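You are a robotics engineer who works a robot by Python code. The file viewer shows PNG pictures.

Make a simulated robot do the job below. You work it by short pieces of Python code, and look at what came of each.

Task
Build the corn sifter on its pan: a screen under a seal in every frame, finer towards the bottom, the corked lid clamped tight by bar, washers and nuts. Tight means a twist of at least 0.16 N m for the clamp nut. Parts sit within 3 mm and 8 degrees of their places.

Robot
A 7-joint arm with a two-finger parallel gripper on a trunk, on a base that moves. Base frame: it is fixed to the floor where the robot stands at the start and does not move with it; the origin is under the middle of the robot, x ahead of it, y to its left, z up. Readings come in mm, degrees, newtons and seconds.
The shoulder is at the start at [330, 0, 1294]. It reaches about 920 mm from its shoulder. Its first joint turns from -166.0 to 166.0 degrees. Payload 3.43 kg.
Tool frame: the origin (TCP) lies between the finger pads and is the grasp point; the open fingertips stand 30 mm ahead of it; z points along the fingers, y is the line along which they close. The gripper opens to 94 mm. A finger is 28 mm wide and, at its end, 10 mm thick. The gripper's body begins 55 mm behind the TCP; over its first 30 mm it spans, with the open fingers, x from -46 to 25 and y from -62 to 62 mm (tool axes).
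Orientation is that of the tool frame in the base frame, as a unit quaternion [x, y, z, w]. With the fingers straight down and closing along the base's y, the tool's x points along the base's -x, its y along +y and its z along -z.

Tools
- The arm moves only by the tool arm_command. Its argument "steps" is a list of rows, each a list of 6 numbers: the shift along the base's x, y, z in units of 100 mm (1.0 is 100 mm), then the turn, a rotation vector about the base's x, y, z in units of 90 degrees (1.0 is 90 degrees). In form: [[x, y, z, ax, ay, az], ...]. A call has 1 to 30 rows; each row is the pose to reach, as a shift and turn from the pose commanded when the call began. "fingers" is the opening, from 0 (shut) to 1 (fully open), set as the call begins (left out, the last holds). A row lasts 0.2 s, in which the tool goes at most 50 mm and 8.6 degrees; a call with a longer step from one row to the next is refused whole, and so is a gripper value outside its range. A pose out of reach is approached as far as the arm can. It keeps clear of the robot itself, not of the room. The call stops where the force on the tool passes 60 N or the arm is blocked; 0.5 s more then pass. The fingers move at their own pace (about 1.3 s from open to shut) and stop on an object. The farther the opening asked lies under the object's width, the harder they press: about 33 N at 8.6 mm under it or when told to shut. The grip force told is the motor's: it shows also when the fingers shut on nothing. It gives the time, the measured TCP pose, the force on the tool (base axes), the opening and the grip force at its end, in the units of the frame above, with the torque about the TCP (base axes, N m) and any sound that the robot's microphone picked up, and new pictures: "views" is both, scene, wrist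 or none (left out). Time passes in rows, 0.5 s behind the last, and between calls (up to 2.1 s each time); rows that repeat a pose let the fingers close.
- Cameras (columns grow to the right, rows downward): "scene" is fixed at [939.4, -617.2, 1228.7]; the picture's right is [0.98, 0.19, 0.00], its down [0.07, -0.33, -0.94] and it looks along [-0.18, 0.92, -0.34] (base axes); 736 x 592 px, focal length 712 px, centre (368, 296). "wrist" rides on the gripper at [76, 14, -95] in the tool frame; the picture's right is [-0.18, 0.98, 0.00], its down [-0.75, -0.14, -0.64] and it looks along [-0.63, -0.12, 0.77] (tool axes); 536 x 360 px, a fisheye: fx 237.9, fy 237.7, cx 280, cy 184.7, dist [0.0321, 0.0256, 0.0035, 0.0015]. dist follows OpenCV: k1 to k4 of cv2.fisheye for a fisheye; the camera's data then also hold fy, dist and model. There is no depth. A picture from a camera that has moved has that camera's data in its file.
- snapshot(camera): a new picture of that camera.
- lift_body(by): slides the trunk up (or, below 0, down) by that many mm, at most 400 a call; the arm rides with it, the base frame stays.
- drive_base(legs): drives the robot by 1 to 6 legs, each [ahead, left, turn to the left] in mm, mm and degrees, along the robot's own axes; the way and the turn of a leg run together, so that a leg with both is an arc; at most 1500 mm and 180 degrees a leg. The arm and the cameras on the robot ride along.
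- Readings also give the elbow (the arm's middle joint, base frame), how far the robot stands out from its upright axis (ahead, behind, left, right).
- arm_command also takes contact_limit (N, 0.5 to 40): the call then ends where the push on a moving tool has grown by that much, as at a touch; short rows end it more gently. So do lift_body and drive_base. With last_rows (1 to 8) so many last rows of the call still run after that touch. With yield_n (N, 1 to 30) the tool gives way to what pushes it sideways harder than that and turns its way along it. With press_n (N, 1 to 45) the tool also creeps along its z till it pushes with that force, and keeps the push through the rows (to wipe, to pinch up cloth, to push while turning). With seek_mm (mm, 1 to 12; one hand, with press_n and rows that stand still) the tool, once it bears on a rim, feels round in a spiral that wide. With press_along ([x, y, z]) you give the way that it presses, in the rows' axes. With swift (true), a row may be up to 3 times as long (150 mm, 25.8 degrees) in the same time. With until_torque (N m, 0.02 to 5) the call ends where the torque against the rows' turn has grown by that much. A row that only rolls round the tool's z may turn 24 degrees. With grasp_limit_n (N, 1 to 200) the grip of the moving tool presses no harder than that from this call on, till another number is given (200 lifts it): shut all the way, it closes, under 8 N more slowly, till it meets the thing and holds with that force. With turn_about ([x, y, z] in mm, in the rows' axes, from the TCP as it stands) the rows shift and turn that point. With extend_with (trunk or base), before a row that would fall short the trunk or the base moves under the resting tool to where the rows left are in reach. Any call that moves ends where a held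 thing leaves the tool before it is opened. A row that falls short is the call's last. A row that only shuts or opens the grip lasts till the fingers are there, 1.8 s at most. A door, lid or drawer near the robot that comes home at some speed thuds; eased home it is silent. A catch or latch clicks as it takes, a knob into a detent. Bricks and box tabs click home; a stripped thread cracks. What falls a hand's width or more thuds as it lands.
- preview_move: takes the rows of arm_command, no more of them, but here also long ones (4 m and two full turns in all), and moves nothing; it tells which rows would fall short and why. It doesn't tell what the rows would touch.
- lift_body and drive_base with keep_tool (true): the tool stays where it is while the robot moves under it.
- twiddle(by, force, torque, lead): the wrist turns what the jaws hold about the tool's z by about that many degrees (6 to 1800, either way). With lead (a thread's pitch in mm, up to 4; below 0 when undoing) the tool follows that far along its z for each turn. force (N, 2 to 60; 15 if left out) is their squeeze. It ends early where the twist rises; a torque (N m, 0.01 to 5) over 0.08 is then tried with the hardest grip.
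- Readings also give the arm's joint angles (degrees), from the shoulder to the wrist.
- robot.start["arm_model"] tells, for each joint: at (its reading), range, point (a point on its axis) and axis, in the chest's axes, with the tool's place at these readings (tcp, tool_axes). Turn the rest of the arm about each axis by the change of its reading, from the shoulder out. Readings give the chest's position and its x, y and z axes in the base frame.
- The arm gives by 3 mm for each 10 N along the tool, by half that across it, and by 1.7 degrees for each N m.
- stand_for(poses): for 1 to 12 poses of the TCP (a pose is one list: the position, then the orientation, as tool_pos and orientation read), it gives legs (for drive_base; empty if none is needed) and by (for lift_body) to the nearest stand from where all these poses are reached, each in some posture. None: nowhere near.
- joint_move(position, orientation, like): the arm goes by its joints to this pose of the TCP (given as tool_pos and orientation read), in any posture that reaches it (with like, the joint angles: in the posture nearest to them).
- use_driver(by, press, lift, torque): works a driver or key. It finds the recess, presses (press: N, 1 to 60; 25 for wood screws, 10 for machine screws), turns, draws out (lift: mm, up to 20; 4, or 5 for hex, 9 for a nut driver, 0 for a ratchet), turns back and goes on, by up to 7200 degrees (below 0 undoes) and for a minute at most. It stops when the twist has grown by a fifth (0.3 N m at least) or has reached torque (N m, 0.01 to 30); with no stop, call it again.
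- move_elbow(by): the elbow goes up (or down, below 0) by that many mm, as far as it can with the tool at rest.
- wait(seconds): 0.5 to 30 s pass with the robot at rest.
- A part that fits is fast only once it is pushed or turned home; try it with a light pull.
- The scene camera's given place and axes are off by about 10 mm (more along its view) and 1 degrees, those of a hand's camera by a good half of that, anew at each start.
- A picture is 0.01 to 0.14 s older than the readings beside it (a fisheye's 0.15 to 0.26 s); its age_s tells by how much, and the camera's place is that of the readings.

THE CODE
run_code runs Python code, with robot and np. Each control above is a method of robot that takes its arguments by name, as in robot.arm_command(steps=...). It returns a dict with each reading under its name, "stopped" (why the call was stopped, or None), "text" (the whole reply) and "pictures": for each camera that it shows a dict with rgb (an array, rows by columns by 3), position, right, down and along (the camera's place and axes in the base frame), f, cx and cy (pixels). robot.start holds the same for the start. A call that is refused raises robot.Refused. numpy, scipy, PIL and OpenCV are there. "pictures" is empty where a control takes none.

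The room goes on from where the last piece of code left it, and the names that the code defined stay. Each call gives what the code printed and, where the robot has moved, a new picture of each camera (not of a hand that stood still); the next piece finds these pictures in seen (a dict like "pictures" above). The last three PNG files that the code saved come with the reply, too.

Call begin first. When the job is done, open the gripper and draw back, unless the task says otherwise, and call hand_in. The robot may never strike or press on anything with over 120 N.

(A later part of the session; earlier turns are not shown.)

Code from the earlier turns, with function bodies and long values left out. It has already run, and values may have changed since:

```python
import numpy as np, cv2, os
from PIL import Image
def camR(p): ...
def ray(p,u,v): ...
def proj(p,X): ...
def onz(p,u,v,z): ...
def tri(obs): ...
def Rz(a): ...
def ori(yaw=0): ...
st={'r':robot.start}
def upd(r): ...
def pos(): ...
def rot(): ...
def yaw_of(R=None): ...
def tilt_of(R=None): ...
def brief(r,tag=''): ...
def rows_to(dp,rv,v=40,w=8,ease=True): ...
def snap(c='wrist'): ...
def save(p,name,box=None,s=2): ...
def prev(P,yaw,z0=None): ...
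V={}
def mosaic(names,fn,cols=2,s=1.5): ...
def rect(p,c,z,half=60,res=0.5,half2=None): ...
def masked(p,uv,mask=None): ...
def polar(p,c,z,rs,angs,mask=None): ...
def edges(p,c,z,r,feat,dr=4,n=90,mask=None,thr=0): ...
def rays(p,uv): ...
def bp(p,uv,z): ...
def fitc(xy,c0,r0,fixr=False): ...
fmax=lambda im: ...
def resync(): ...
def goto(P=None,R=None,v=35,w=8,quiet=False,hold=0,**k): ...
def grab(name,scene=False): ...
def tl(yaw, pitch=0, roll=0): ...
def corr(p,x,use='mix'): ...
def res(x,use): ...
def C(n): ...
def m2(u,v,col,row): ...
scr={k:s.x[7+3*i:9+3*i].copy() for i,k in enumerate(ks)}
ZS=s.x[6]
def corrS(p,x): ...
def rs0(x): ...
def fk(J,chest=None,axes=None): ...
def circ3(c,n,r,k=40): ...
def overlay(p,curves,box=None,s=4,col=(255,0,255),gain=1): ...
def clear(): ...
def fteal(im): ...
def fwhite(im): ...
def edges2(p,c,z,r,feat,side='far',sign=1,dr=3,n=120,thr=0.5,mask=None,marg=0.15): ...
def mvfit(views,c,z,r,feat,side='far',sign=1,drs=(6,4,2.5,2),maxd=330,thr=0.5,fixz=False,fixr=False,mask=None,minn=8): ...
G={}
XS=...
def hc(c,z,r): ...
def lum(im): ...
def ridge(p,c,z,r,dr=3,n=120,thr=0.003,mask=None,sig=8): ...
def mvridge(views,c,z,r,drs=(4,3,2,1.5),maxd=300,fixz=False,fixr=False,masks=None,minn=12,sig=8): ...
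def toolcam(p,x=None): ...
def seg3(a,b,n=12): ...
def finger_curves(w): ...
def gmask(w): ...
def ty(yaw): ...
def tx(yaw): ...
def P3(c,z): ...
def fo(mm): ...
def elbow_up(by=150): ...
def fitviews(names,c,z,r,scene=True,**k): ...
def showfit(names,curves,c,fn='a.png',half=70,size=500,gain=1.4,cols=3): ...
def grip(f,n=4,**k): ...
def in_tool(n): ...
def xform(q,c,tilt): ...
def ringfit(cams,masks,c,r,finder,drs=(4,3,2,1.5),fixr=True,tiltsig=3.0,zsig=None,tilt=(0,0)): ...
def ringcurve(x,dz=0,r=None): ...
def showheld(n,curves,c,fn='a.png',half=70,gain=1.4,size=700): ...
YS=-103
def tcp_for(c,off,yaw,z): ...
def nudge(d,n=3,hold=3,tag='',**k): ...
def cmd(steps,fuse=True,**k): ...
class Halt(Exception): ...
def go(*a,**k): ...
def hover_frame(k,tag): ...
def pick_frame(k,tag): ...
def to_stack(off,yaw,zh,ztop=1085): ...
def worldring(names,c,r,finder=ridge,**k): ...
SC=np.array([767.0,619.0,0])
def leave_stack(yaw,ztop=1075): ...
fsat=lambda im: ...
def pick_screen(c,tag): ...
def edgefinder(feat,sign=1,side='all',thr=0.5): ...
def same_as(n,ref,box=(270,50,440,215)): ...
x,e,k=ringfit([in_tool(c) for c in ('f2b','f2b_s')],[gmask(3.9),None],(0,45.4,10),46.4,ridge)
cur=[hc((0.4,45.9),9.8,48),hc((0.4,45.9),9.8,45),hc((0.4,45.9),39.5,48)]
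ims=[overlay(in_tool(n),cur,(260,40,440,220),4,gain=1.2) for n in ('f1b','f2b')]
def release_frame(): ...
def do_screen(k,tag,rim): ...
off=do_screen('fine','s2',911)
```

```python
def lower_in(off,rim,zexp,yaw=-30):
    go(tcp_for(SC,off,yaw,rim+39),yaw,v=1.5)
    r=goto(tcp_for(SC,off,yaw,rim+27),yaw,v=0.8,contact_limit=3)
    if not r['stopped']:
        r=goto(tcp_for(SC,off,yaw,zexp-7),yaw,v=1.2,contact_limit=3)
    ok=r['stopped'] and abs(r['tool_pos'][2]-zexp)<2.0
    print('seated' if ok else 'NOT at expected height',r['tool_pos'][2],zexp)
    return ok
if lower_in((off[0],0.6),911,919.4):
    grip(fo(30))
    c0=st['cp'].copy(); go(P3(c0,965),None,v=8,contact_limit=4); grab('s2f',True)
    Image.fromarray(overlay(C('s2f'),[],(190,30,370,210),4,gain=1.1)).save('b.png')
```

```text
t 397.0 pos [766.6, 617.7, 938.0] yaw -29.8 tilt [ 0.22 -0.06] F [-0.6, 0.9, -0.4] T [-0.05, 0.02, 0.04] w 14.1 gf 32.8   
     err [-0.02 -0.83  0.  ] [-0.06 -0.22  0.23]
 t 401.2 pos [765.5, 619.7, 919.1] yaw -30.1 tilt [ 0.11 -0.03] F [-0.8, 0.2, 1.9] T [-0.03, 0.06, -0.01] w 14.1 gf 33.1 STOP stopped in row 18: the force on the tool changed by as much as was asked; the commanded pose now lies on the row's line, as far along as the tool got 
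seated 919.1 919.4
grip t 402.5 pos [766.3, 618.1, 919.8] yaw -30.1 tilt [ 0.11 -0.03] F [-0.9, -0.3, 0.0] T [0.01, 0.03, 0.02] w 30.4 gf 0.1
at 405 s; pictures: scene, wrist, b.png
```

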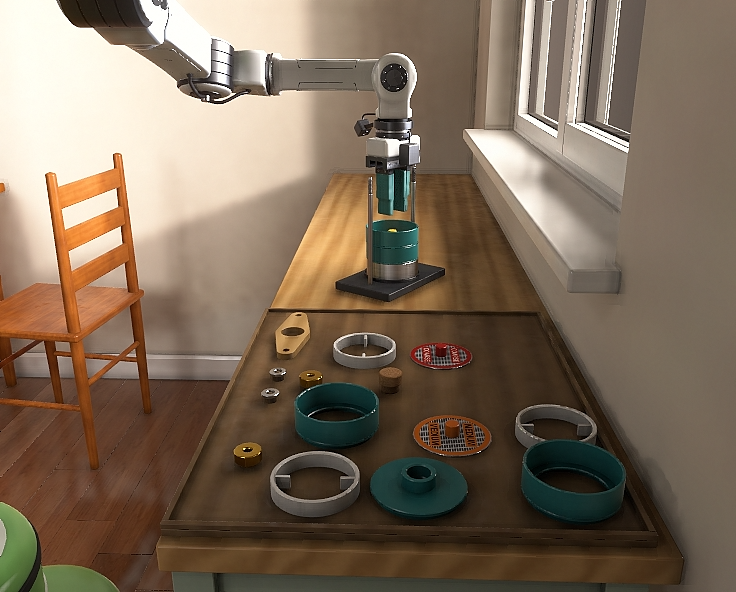

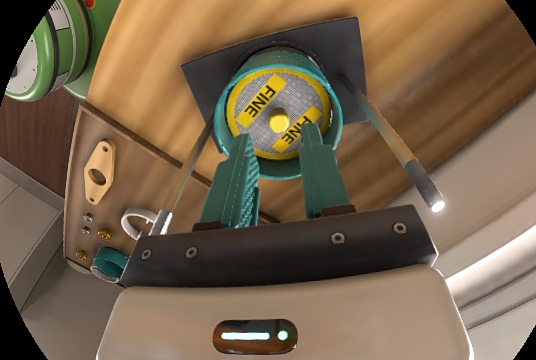

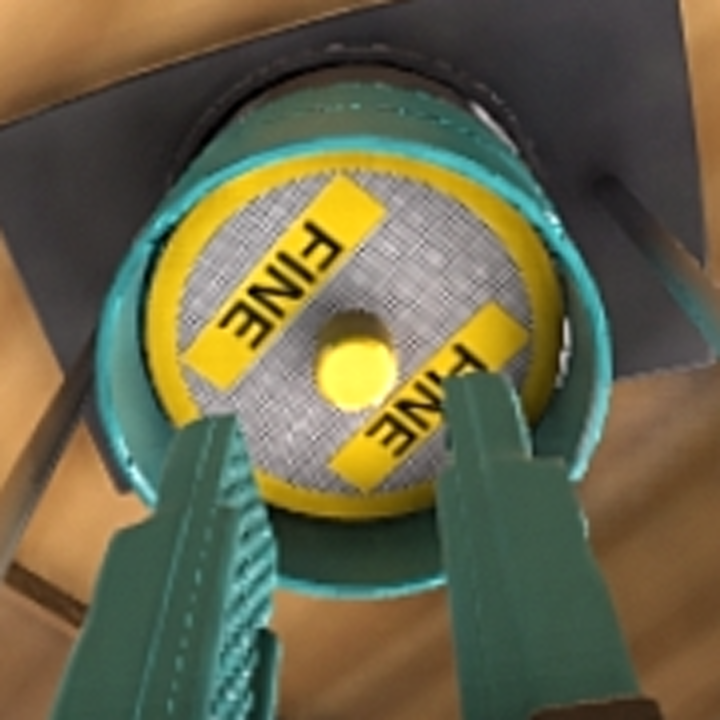

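```python
def pick_seal(c,yaw,tag):
    go(P3(c,1000),yaw,fingers=fo(38)); elbow_up(120)
    go(P3(c,915),yaw,v=20); elbow_up(80); cl=clear(); print(cl)
    if cl[0]['rod']<90 or cl[0]['wall']<25: raise Halt('clearance')
    go(P3(c,868),yaw,v=10); grab(tag+'a',True); cl=clear(); print(cl)
    if cl[0]['rod']<55: raise Halt('clearance')
    x=mvfit([C(tag+'a')],c,825,44,fwhite,side='far',fixz=True,fixr=True,mask=gmask(38)); print(x,c)
    if np.linalg.norm(x[0][:2]-c[:2])>2.5: raise Halt('seal place')
    go(P3(c,842),yaw,v=3,contact_limit=4)
    r=grip(fo(58),n=6)
    go(P3(c,850),yaw,v=2); r=go(P3(c,900),yaw,v=10,fingers=fo(61)); brief(r)
    if not 54<r['grip_width']<58: raise Halt('grip')
def carry_seal(tag,rim):
    c=st['cp'].copy(); go(P3(c,1000),-30,v=25); go((800,400,1085),-30)
    grab(tag+'d',True); m=gmask(st['r']['grip_width'])
    print(mvfit([in_tool(tag+'d')],(0,0),17,44,fwhite,side='far',fixz=True,fixr=True,mask=m), mvfit([in_tool(tag+'d')],(0,0),17,39,fwhite,side='near',sign=-1,fixz=True,mask=m,drs=(2,1.5)))
    off=(0.2,0.1)
    to_stack(off,-30,rim+69); grab(tag+'e',True)
    go(tcp_for(SC,off,-30,rim+40),-30,v=5,contact_limit=4); grab(tag+'f',True); brief(st['r'])
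    cur=[hc(SC,rim,48),hc(SC,rim,45)]
    mosaic([overlay(C(n),cur,(190,30,370,210),4.5,gain=1.1) for n in (tag+'e',tag+'f')],'a.png',2,1)
    return off
leave_stack(-82)
pick_seal(G['sC'],-82,'e2')
off=carry_seal('e2',911)
```

```text
({'wall': 191, 'rod': 211}, [708.7, 524.6, 1322.3], [-28.5, 97.5, 127.5, 119.9, -76.6, -53.9, 13.9])
({'wall': 188, 'rod': 179}, [719.2, 520.5, 1282.2], [-26.9, 92.3, 131.1, 115.6, -71.8, -52.4, 13.0])
(array([780.85, 272.61, 825.  ,  44.  ]), 0.13, 1) [781.06 273.12 825.02  44.1 ]
grip t 420.3 pos [780.8, 272.7, 841.4] yaw -82.1 tilt [-0.08 -0.09] F [-0.8, 0.0, -0.3] T [0.03, -0.03, 0.0] w 55.6 gf 0.1   
 t 423.1 pos [780.9, 272.5, 899.4] yaw -81.6 tilt [-0.16 -0.01] F [0.6, -0.2, -0.9] T [-0.02, 0.0, -0.03] w 56.1 gf 0.0   
 t 426.5 pos [781.3, 278.0, 1004.1] yaw -29.9 tilt [ 0.11 -0.03] F [0.2, 0.5, -0.3] T [-0.04, 0.02, 0.01] w 56.8 gf 0.0 STOP stopped in row 2: the arm was blocked (hand on something outside); the commanded pose is now the measured one 
Traceback (most recent call last):
  File "code58", line 26, in <module>
    off=carry_seal('e2',911)
  File "code58", line 15, in carry_seal
    c=st['cp'].copy(); go(P3(c,1000),-30,v=25); go((800,400,1085),-30)
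                                                ~~^^^^^^^^^^^^^^^^^^^^
  File "code39", line 20, in go
    if r['stopped'] or 'short' in r['text']: brief(r); raise Halt(r['text'])
                                                       ^^^^^^^^^^^^^^^^^^^^^
Halt: time: 426.5
tool_pos: [781.3, 278.0, 1004.1]
orientation: [0.258, 0.966, 0.0, 0.001]
force: [0.2, 0.5, -0.3]
ft_torque: [-0.04, 0.02, 0.01]
grip_width: 56.8
grip_force: 0.0
joint angles: [-41.7, 93.1, 101.9, 127.0, -85.1, -78.5, -30.5]
elbow: [644.2, 571.5, 1277.5]
joints allow a turn about the tool's z of: [200.0, -150.0]
trunk travel left (down, up): [-475.0, 135.0]
robot x, y, heading: [160.6, 108.4, 24.9]
stands out: [736.0, 450.0, 310.0, 335.0]
chest position: [466.4, 246.0, 1264.0]
chest axes: [[0.9066, 0.4219, 0.0], [-0.4219, 0.9066, -0.0002], [-0.0001, 0.0002, 1.0]]
stops so far: 1
stopped in row 2: the arm was blocked (hand on something outside); the commanded pose is now the measured one
at 427 s; pictures: scene, wrist
```

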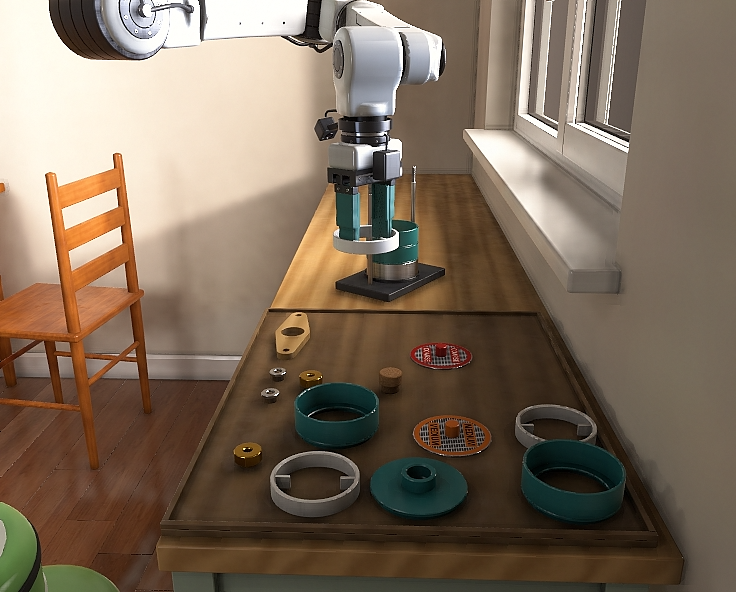

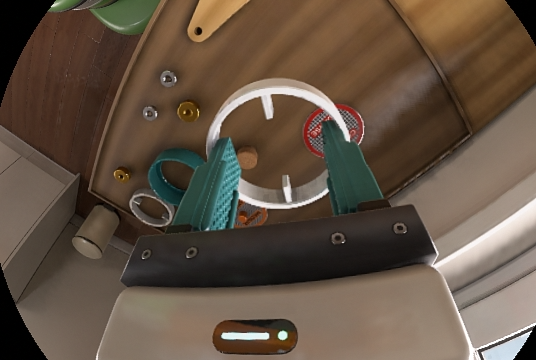

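```python
EASE={'on':True}
def rows_to(dp,rv,v=40,w=8):
    L=np.linalg.norm(dp); A=np.degrees(np.linalg.norm(rv))
    n=max(1,L/v,A/w)
    if EASE['on'] and (L/n>7 or A/n>4):
        step=1/n; fr=[]; f=0; i=0
        s0=min(step,min(4/max(L,1e-6),2.5/max(A,1e-6)))
        while f<1-1e-9:
            i+=1; f=min(1,f+min(step,s0*i)); fr.append(f)
    else:
        n=int(np.ceil(n-1e-9)); fr=np.arange(1,n+1)/n
    return [list(np.array(dp)*f/100)+list(np.degrees(rv)*f/90) for f in fr]
def to_stack(off,yaw,zh,ztop=1085,v=18):
    c=st['cp']
    go((min(c[0],830),min(c[1],430),ztop),yaw,v=v)
    go(tcp_for(SC,off,yaw,ztop),yaw,v=v)
    go(tcp_for(SC,off,yaw,1060),yaw,v=10)
    go(tcp_for(SC,off,yaw,zh),yaw,v=5,contact_limit=4); brief(st['r']); print(st['err'],clear())
def carry_seal(tag,rim):
    c=st['cp'].copy(); go(P3(c,1000),-30,v=15,w=5); go((800,400,1085),-30,v=15)
    grab(tag+'d',True); m=gmask(st['r']['grip_width'])
    print(mvfit([in_tool(tag+'d')],(0,0),17,44,fwhite,side='far',fixz=True,fixr=True,mask=m), mvfit([in_tool(tag+'d')],(0,0),17,39,fwhite,side='near',sign=-1,fixz=True,mask=m,drs=(2,1.5)))
    off=(0.2,0.1)
    to_stack(off,-30,rim+69,v=15); grab(tag+'e',True)
    go(tcp_for(SC,off,-30,rim+40),-30,v=5,contact_limit=4); grab(tag+'f',True); brief(st['r'])
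    cur=[hc(SC,rim,48),hc(SC,rim,45)]
    mosaic([overlay(C(n),cur,(190,30,370,210),4.5,gain=1.1) for n in (tag+'e',tag+'f')],'a.png',2,1)
    return off
off=carry_seal('e2',911)
```

```text
t 430.1 pos [794.3, 363.5, 1057.7] yaw -29.9 tilt [0. 0.] F [0.1, -0.4, -0.4] T [0.02, -0.02, -0.03] w 56.8 gf 0.1 STOP stopped in row 10: the arm was blocked (hand on something outside); the commanded pose is now the measured one 
Traceback (most recent call last):
  File "code59", line 30, in <module>
    off=carry_seal('e2',911)
  File "code59", line 21, in carry_seal
    c=st['cp'].copy(); go(P3(c,1000),-30,v=15,w=5); go((800,400,1085),-30,v=15)
                                                    ~~^^^^^^^^^^^^^^^^^^^^^^^^^
  File "code39", line 20, in go
    if r['stopped'] or 'short' in r['text']: brief(r); raise Halt(r['text'])
                                                       ^^^^^^^^^^^^^^^^^^^^^
Halt: time: 430.1
tool_pos: [794.3, 363.5, 1057.7]
orientation: [0.258, 0.966, 0.0, 0.0]
force: [0.1, -0.4, -0.4]
ft_torque: [0.02, -0.02, -0.03]
grip_width: 56.8
grip_force: 0.1
joint angles: [-54.6, 83.4, 84.5, 122.0, -87.1, -98.0, -12.0]
elbow: [569.0, 602.4, 1218.6]
joints allow a turn about the tool's z of: [0.0, -160.0]
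trunk travel left (down, up): [-452.0, 158.0]
robot x, y, heading: [160.7, 108.3, 24.8]
stands out: [784.0, 450.0, 352.0, 335.0]
chest position: [465.7, 246.9, 1256.5]
chest axes: [[0.9067, 0.4218, -0.0002], [-0.4218, 0.9067, -0.0001], [0.0001, 0.0002, 1.0]]
stops so far: 2
stopped in row 10: the arm was blocked (hand on something outside); the commanded pose is now the measured one
at 430 s; pictures: scene, wrist
```

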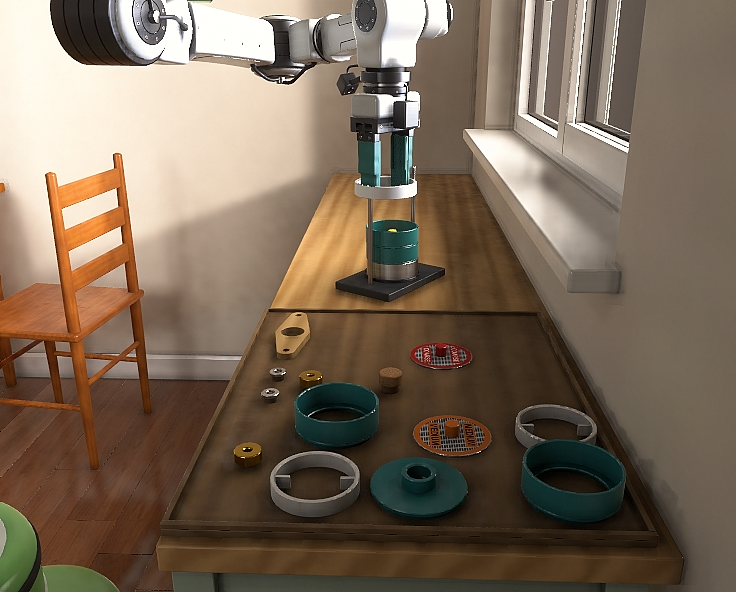

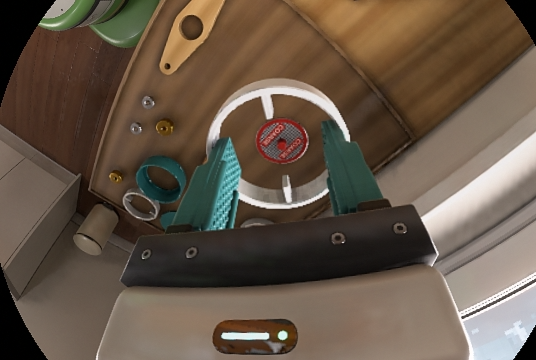

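```python
print(robot.preview_move(steps=[[*((np.r_[SC[:2],1065]-st['cp'])/100),0,0,0]])['text'])
off=(0.2,0.1); rim=911
go((797,420,1065),-30,v=5,contact_limit=8); brief(st['r']); print(st['r']['joint angles'])
go(tcp_for(SC,off,-30,1065),-30,v=5,contact_limit=8); brief(st['r']); print(st['r']['joint angles'])
grab('e2d',True); m=gmask(56.8)
print(mvfit([in_tool('e2d')],(0,0),17,44,fwhite,side='far',fixz=True,fixr=True,mask=m), mvfit([in_tool('e2d')],(0,0),17,39,fwhite,side='near',sign=-1,fixz=True,mask=m,drs=(2,1.5)))
def seal_down(tag,off,rim):
    go(tcp_for(SC,off,-30,rim+69),-30,v=5,contact_limit=4); grab(tag+'e',True)
    go(tcp_for(SC,off,-30,rim+40),-30,v=5,contact_limit=4); grab(tag+'f',True); brief(st['r'])
    cur=[hc(SC,rim,48),hc(SC,rim,45)]
    mosaic([overlay(C(n),cur,(190,30,370,210),4.5,gain=1.1) for n in (tag+'e',tag+'f')],'a.png',2,1)
seal_down('e2',off,911)
```

```text
every row is in reach
 t 432.9 pos [797.9, 419.8, 1064.8] yaw -29.9 tilt [ 0.08 -0.14] F [0.3, 0.3, 0.2] T [-0.01, 0.01, 0.01] w 56.8 gf 0.1   
[-60.3, 82.5, 82.3, 117.1, -86.8, -100.1, -1.1]
 t 442.1 pos [767.3, 618.4, 1064.3] yaw -29.9 tilt [0. 0.] F [-0.1, 0.4, 0.4] T [-0.01, -0.01, 0.0] w 56.8 gf 0.1   
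[-74.4, 81.3, 78.6, 95.4, -82.3, -101.9, 35.5]
(array([ 0.16, -0.15, 17.  , 44.  ]), 0.2, 1) (array([ 0.71, -0.05, 17.  , 39.27]), 0.16, 1)
 t 449.1 pos [767.5, 619.0, 951.5] yaw -29.9 tilt [0. 0.] F [0.1, -0.1, -0.4] T [0.0, 0.02, -0.03] w 56.8 gf 0.2
at 449 s; pictures: scene, wrist, a.png
```

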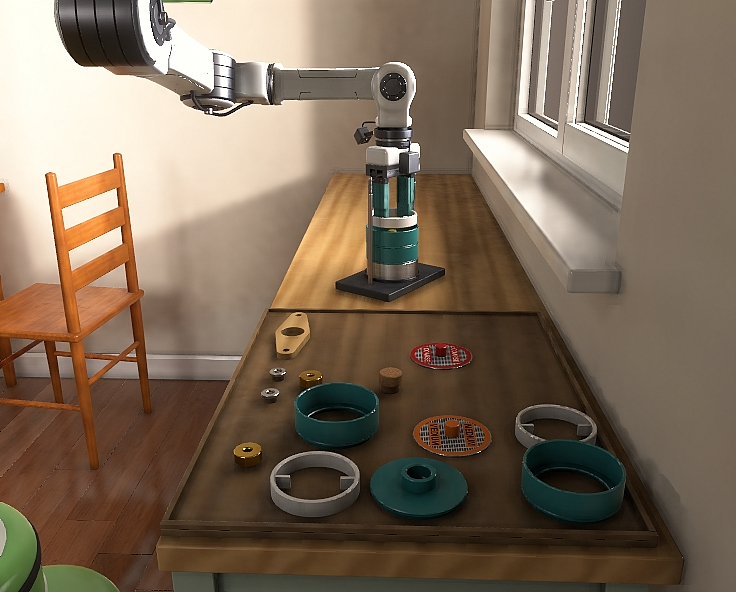

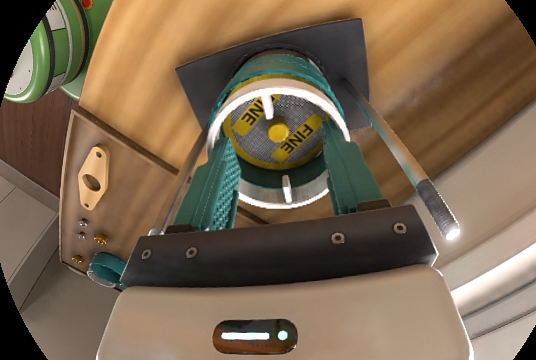

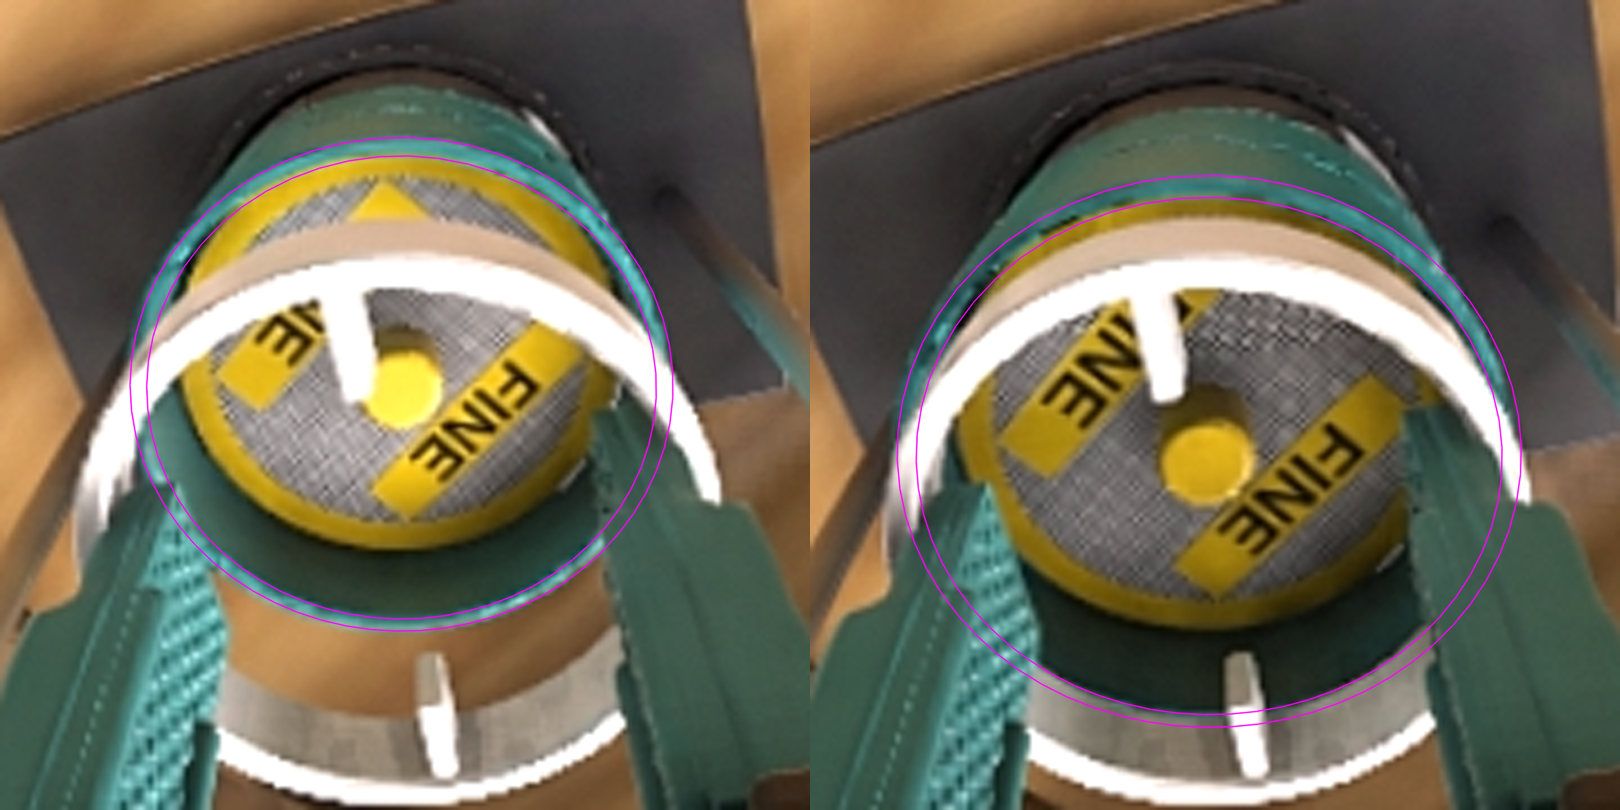

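```python
def finish_seal(tag,off,rim):
    if not lower_in(off,rim,rim+10.1): raise Halt('seal height')
    nudge((0,0,-2.2),tag='press'); nudge((0,0,2.0),tag='relax')
    grip(fo(40))
    c0=st['cp'].copy(); go(P3(c0,rim+54),None,v=8,contact_limit=4); grab(tag+'h',True)
    Image.fromarray(overlay(C(tag+'h'),[],(190,30,370,210),4,gain=1.1)).save('b.png')
finish_seal('e2',(0.2,0.2),911)
leave_stack(-82)
print(st['r']['text'])
```

```text
t 452.9 pos [767.3, 619.0, 938.8] yaw -29.9 tilt [0. 0.] F [0.2, -0.5, 0.0] T [0.01, 0.04, 0.0] w 56.8 gf 0.0   
     err [0.23 0.27 0.8 ] [-0.   -0.    0.09]
 t 456.9 pos [767.8, 618.6, 921.8] yaw -29.9 tilt [0. 0.] F [-0.5, -0.3, 0.6] T [0.01, 0.05, 0.01] w 56.8 gf 0.0 STOP stopped in row 17: the force on the tool changed by as much as was asked; the commanded pose now lies on the row's line, as far along as the tool got 
seated 921.8 921.1
press t 458.1 pos [767.8, 618.7, 921.8] yaw -29.9 tilt [0. 0.] F [-0.4, -0.4, 5.0] T [-0.05, 0.13, 0.0] w 56.8 gf 0.1   
relax t 459.4 pos [767.8, 618.7, 921.8] yaw -29.9 tilt [0. 0.] F [0.4, -0.5, 0.7] T [-0.02, 0.08, 0.01] w 56.8 gf 0.0   
grip t 460.8 pos [767.8, 618.0, 921.3] yaw -30.3 tilt [-0.03 -0.11] F [-0.4, -0.4, -0.5] T [-0.01, -0.02, 0.0] w 40.5 gf 0.1   
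time: 468.3
tool_pos: [814.3, 419.6, 1074.0]
orientation: [0.656, 0.755, 0.002, 0.0]
force: [-0.2, -0.7, -0.3]
ft_torque: [0.03, 0.0, -0.02]
grip_width: 40.5
grip_force: 0.0
joint angles: [-57.4, 82.1, 79.7, 114.1, -86.7, -102.6, 51.3]
elbow: [555.8, 605.4, 1209.8]
joints allow a turn about the tool's z of: [50.0, -220.0]
trunk travel left (down, up): [-451.0, 159.0]
robot x, y, heading: [160.7, 108.3, 24.9]
stands out: [823.0, 450.0, 369.0, 335.0]
chest position: [466.4, 245.6, 1253.5]
chest axes: [[0.9066, 0.4219, -0.0001], [-0.4219, 0.9066, -0.0001], [0.0001, 0.0002, 1.0]]
stops so far: 2
at 468 s; pictures: scene, wrist, b.png
```

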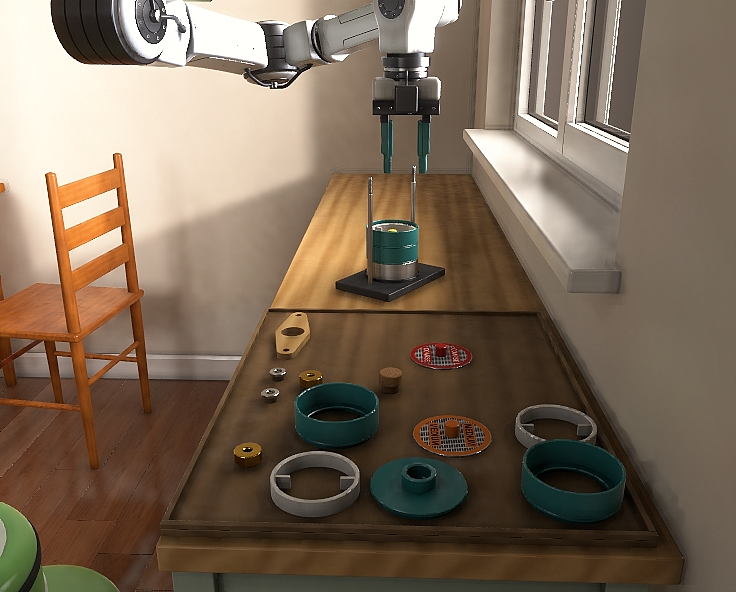

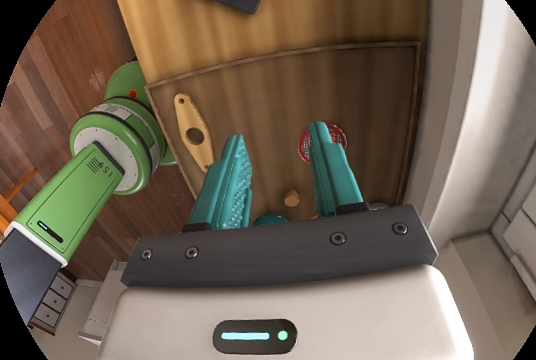

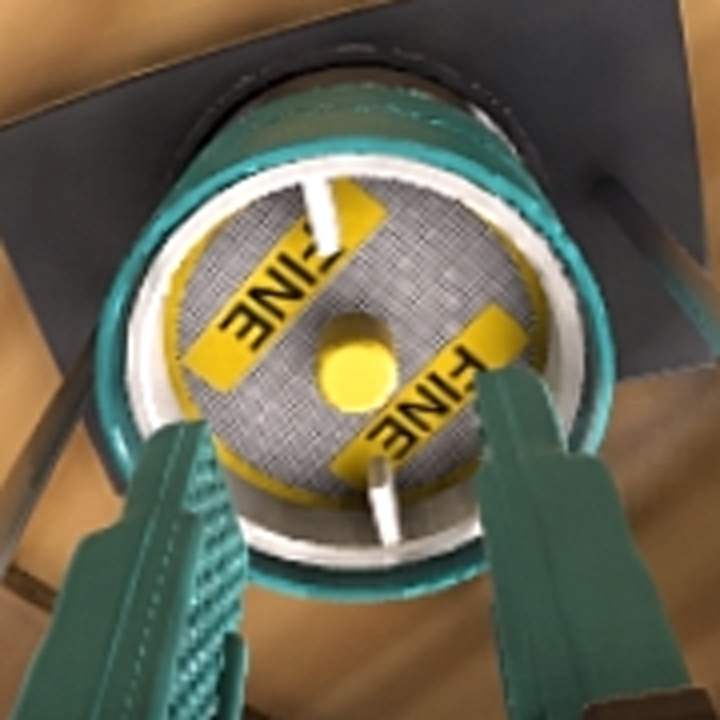

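```python
r=upd(robot.lift_body(by=65,keep_tool=True)); resync(); brief(r); print(r['chest position'])
go((850,200,1000),-82)
x=hover_frame('fA','f3a')
Image.fromarray(overlay(C('f3a'),[hc(G['fA'],843.5,48)],(250,30,430,210),4,gain=1.5)).save('a.png')
```

```text
t 469.8 pos [814.8, 420.0, 1073.7] yaw -81.8 tilt [0.15 0.17] F [0.0, -0.1, 0.6] T [0.0, -0.02, -0.02] w 40.5 gf 0.0   
[465.8, 245.4, 1318.4]
({'wall': 47, 'rod': 348}, [828.2, 248.7, 1238.4], [18.6, 79.1, 107.7, 62.2, -88.3, -69.2, 24.3])
({'wall': 24, 'rod': 353}, [826.1, 232.3, 1223.8], [21.5, 76.3, 107.8, 52.3, -89.7, -67.5, 31.1])
fA [1041.3   -16.41  843.18   46.14] [1040.38  -15.19  843.5    46.4 ] 0.36
at 480 s; pictures: scene, wrist, a.png
```

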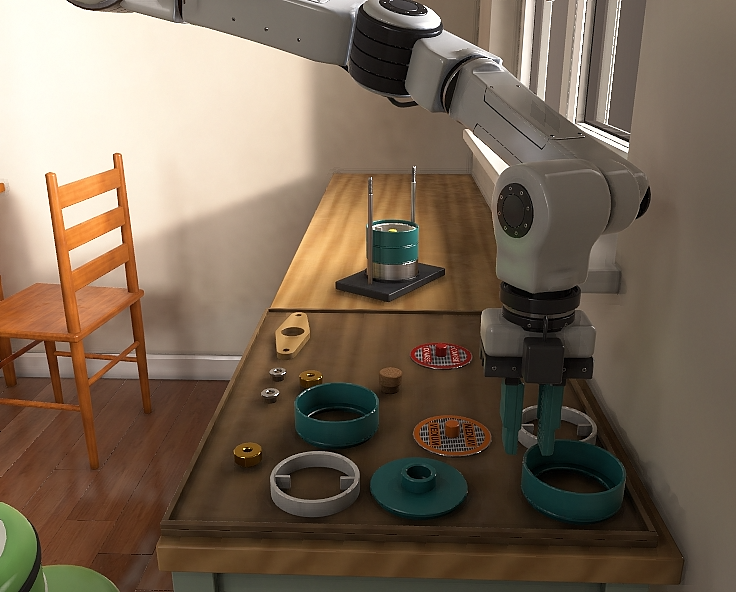

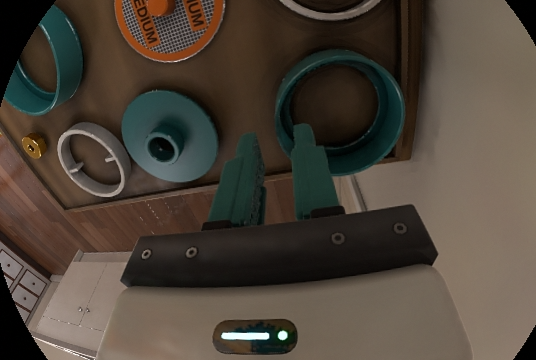

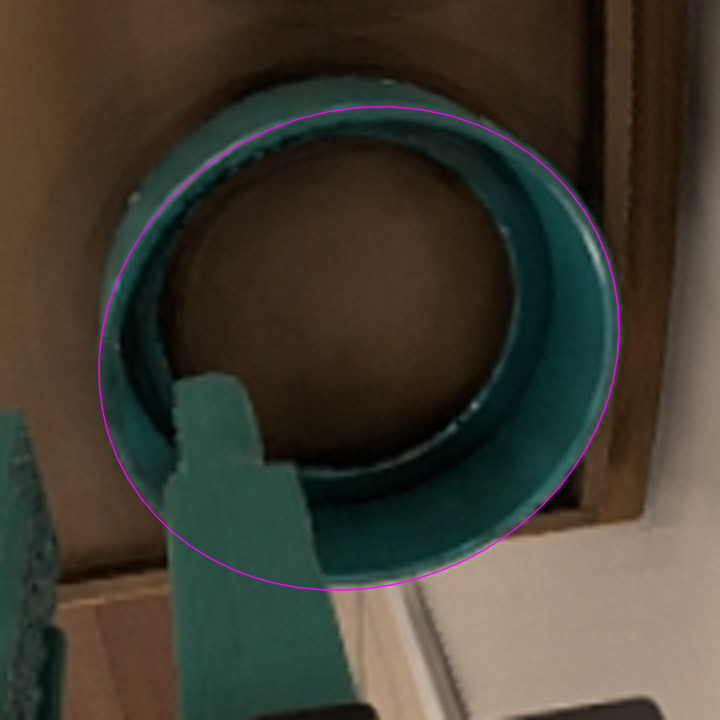

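```python
G['fA'][:2]=(1041.0,-15.8)
pick_frame('fA','f3')
go((860,150,990),-82); go((830,420,990),-82); brief(st['r'])
def carry_frame(tag,rim):
    grab(tag+'b',True)
    x,e,k=ringfit([in_tool(c) for c in (tag+'b',tag+'b_s')],[gmask(3.9),None],(0,45.4,10),46.4,ridge); print(x,e,k)
    off=(0.4,45.9)
    to_stack(off,YS,rim+74,v=30); grab(tag+'c',True)
    go(tcp_for(SC,off,YS,rim+50),YS,v=5,contact_limit=4); grab(tag+'d',True); brief(st['r'])
    cur=[hc(SC,rim,48),hc(SC,rim,45)]
    ims=[overlay(C(tag+'c'),cur,(250,20,450,220),4,gain=1.2)]
    cur=[hc((0.4,45.9),9.8,48),hc((0.4,45.9),9.8,45)]
    ims+=[overlay(in_tool(tag+'d'),cur,(250,20,450,220),4,gain=1.2)]
    mosaic(ims,'a.png',2,1)
    return off
off=carry_frame('f3',911)
```

```text
({'wall': 26, 'rod': 349}, [818.9, 217.9, 1196.7], [23.5, 72.2, 107.3, 46.6, -88.2, -65.2, 34.0])
grip t 484.5 pos [996.5, -22.0, 852.8] yaw -82.1 tilt [ 0.1  -0.24] F [-0.1, -0.1, 0.2] T [0.0, 0.01, -0.02] w 4.2 gf 33.0   
 t 494.2 pos [832.0, 420.8, 989.0] yaw -82.1 tilt [-0.01  0.16] F [-0.1, -0.2, -0.8] T [-0.02, 0.06, 0.01] w 4.2 gf 33.4   
[ 0.24 46.22  9.47 -0.03  0.14 46.4 ] 0.19 [68, 54]
 t 503.9 pos [720.9, 629.3, 985.4] yaw -102.8 tilt [-0.23  0.11] F [0.2, -0.5, -0.7] T [-0.01, -0.01, -0.01] w 4.2 gf 32.8   
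(array([-1.29,  0.36,  0.4 ]), array([0.11, 0.23, 0.25])) ({'wall': 278, 'rod': 152}, [397.1, 596.6, 1223.3], [-82.5, 74.2, 95.4, 95.6, -73.6, -86.6, 113.3])
 t 506.3 pos [721.9, 629.1, 960.5] yaw -103.2 tilt [0.09 0.07] F [0.5, -0.8, -0.7] T [0.04, 0.05, 0.02] w 4.2 gf 33.0
at 506 s; pictures: scene, wrist, a.png
```

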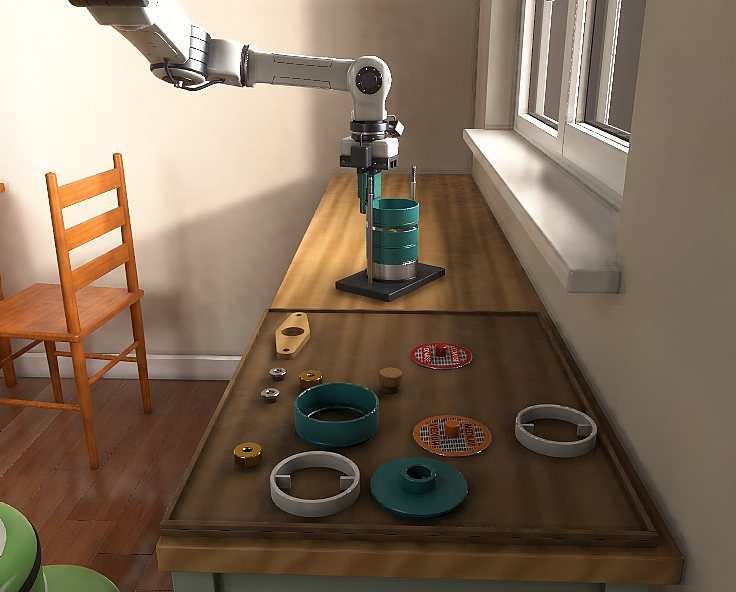

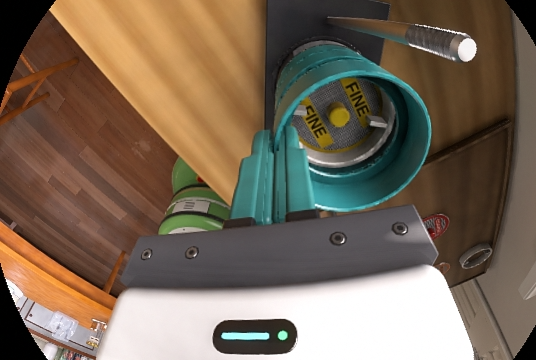

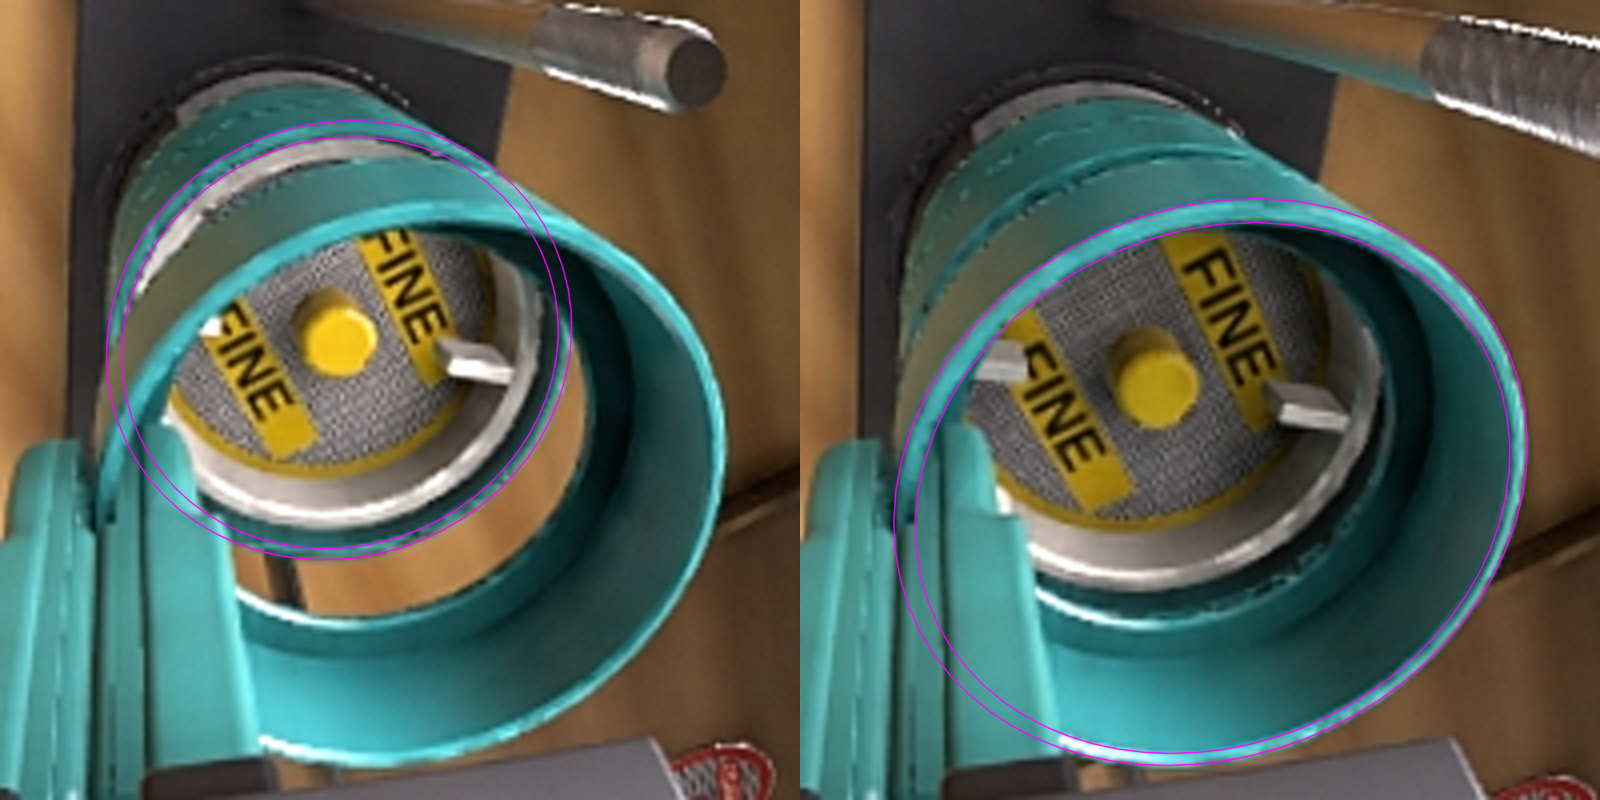

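```python
def seat_frame(tag,off,rim):
    r=goto(tcp_for(SC,off,YS,rim+31),YS,v=0.8,contact_limit=5)
    r=nudge((0,0,-2),tag='press')
    grab(tag+'e',True)
    Image.fromarray(overlay(corrS(V[tag+'e_s'],XS),[],(350,170,440,290),7,gain=1.3)).save('b.png')
    if abs(r['tool_pos'][2]-(rim+40))>1.8: raise Halt('frame height')
    release_frame(); grab(tag+'f',True)
seat_frame('f3',off,911)
leave_stack(-30)
off=do_screen('medium','s3',941)
```

```text
t 510.4 pos [722.0, 628.5, 950.8] yaw -103.2 tilt [0.25 0.05] F [-1.0, -0.2, -0.2] T [0.0, 0.03, 0.0] w 4.2 gf 32.7 STOP stopped in row 18: the force on the tool changed by as much as was asked; the commanded pose now lies on the row's line, as far along as the tool got 
press t 511.6 pos [722.0, 628.6, 950.6] yaw -103.2 tilt [ 0.3 -0.2] F [-0.7, -0.7, 6.0] T [-0.16, 0.06, -0.02] w 4.2 gf 32.8   
relax t 513.4 pos [720.7, 629.3, 951.0] yaw -103.2 tilt [0.18 0.14] F [1.0, -0.2, 1.4] T [-0.06, 0.02, 0.02] w 4.2 gf 32.8   
grip t 515.0 pos [720.8, 629.4, 950.6] yaw -103.2 tilt [0.18 0.14] F [0.0, 0.1, -0.1] T [0.01, -0.02, 0.0] w 19.2 gf 0.0   
({'wall': 82, 'rod': 256}, [806.1, 352.9, 1218.7], [1.5, 75.4, 111.2, 81.0, -77.9, -67.2, -32.9])
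(array([919.13,  74.76, 810.76,  44.24]), 0.21, 1) [918.91  74.18]
({'wall': 82, 'rod': 307}, [823.5, 319.2, 1250.2], [8.9, 80.9, 127.2, 75.3, -90.0, -51.7, -32.5])
grip t 535.5 pos [919.9, 74.2, 841.8] yaw -29.7 tilt [ 0.05 -0.25] F [0.2, -0.2, -0.2] T [0.01, 0.0, -0.03] w 14.5 gf 32.8   
in hand (array([ 0.09, -0.37, 32.  , 44.53]), 0.25, 1)
 t 552.7 pos [766.3, 618.4, 1009.9] yaw -30.1 tilt [0. 0.] F [0.6, -0.3, 0.2] T [0.04, 0.02, 0.02] w 14.5 gf 33.0   
(array([-0.78, -0.55, -0.1 ]), array([ 0.  , -0.  , -0.13])) ({'wall': 229, 'rod': 166}, [434.9, 605.9, 1243.4], [-75.5, 76.4, 93.9, 92.7, -76.2, -86.8, 37.0])
 t 555.4 pos [767.1, 620.4, 982.2] yaw -30.1 tilt [0.03 0.11] F [0.2, -1.1, -0.6] T [0.03, -0.01, -0.01] w 14.5 gf 33.4
at 555 s; pictures: scene, wrist, b.png, a.png
```

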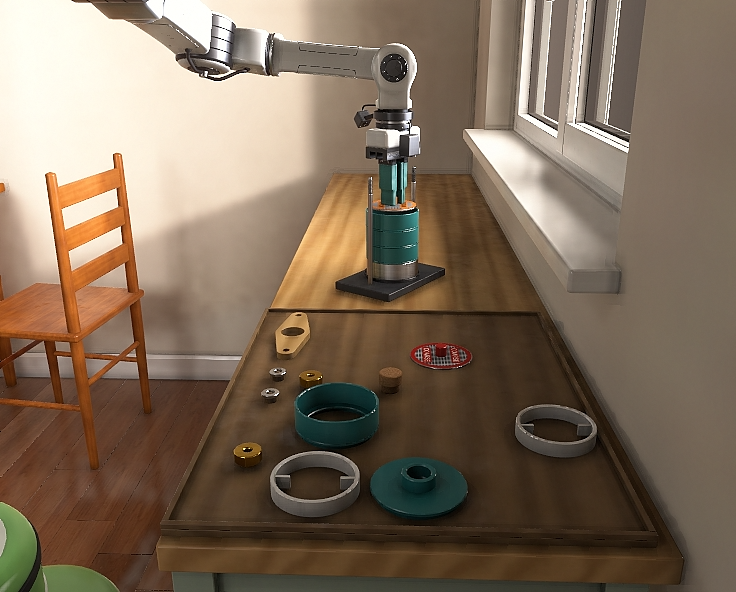

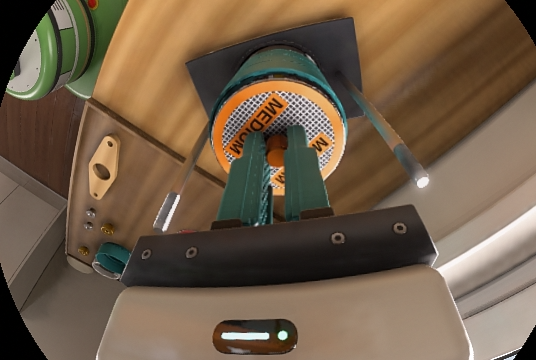

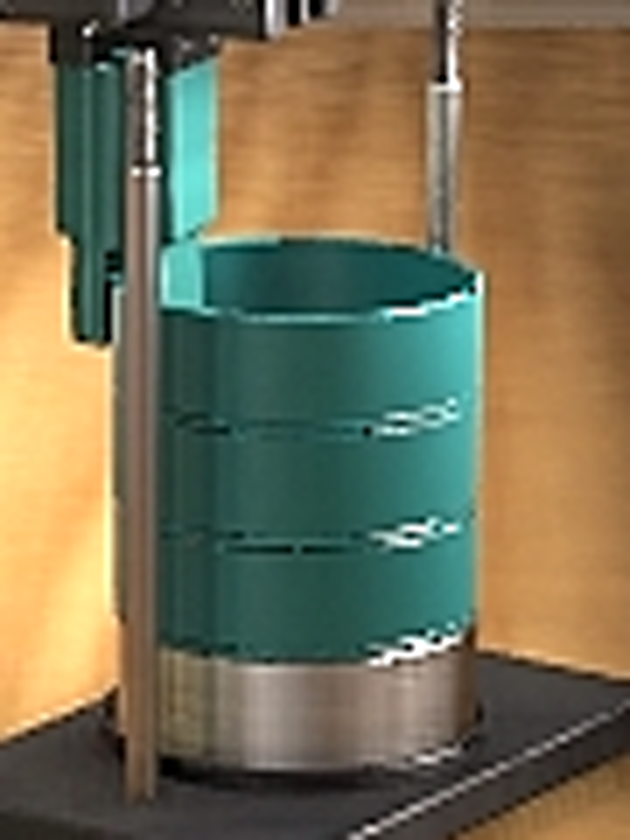

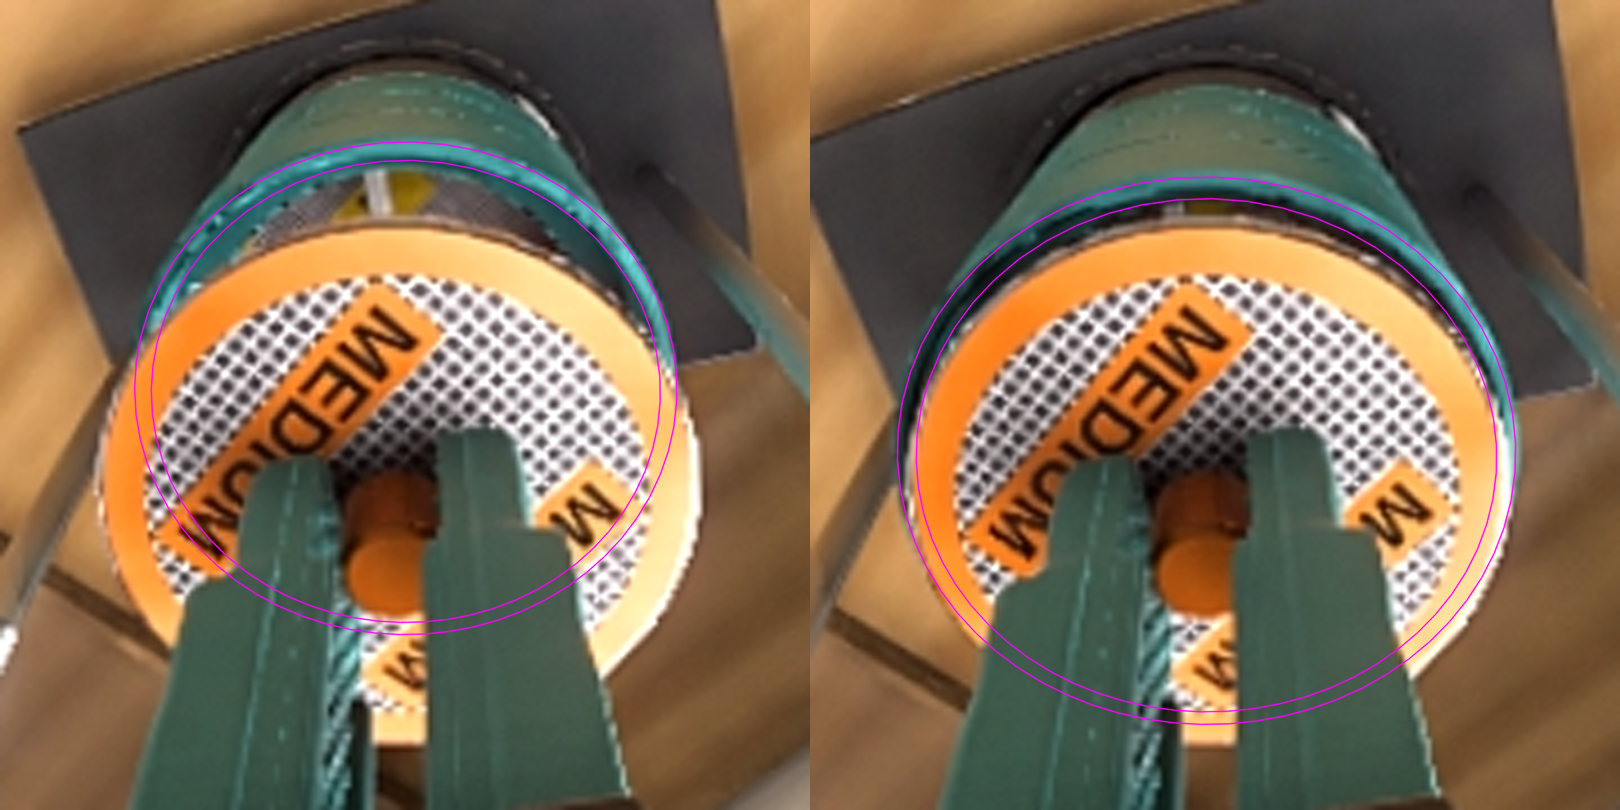

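```python
if lower_in((-0.4,0.0),941,949.0):
    grip(fo(30))
    c0=st['cp'].copy(); go(P3(c0,995),None,v=8,contact_limit=4); grab('s3f',True)
    Image.fromarray(overlay(C('s3f'),[],(190,30,370,210),4,gain=1.1)).save('b.png')
    leave_stack(-30)
```

```text
t 559.7 pos [765.9, 617.6, 968.2] yaw -30.1 tilt [0. 0.] F [0.1, 0.6, 0.2] T [0.0, 0.02, 0.0] w 14.5 gf 33.1   
     err [-0.75 -1.6   0.2 ] [ 0.    0.   -0.13]
 t 563.9 pos [767.9, 619.1, 948.9] yaw -30.1 tilt [ 0.05 -0.25] F [0.3, 0.3, 1.1] T [-0.08, 0.03, -0.01] w 14.5 gf 33.0 STOP stopped in row 19: the force on the tool changed by as much as was asked; the commanded pose now lies on the row's line, as far along as the tool got 
seated 948.9 949.0
grip t 565.3 pos [768.0, 619.3, 948.5] yaw -30.1 tilt [ 0.05 -0.25] F [-0.5, 0.1, -0.5] T [-0.01, 0.0, -0.03] w 30.4 gf 0.0
at 572 s; pictures: scene, wrist, b.png
```

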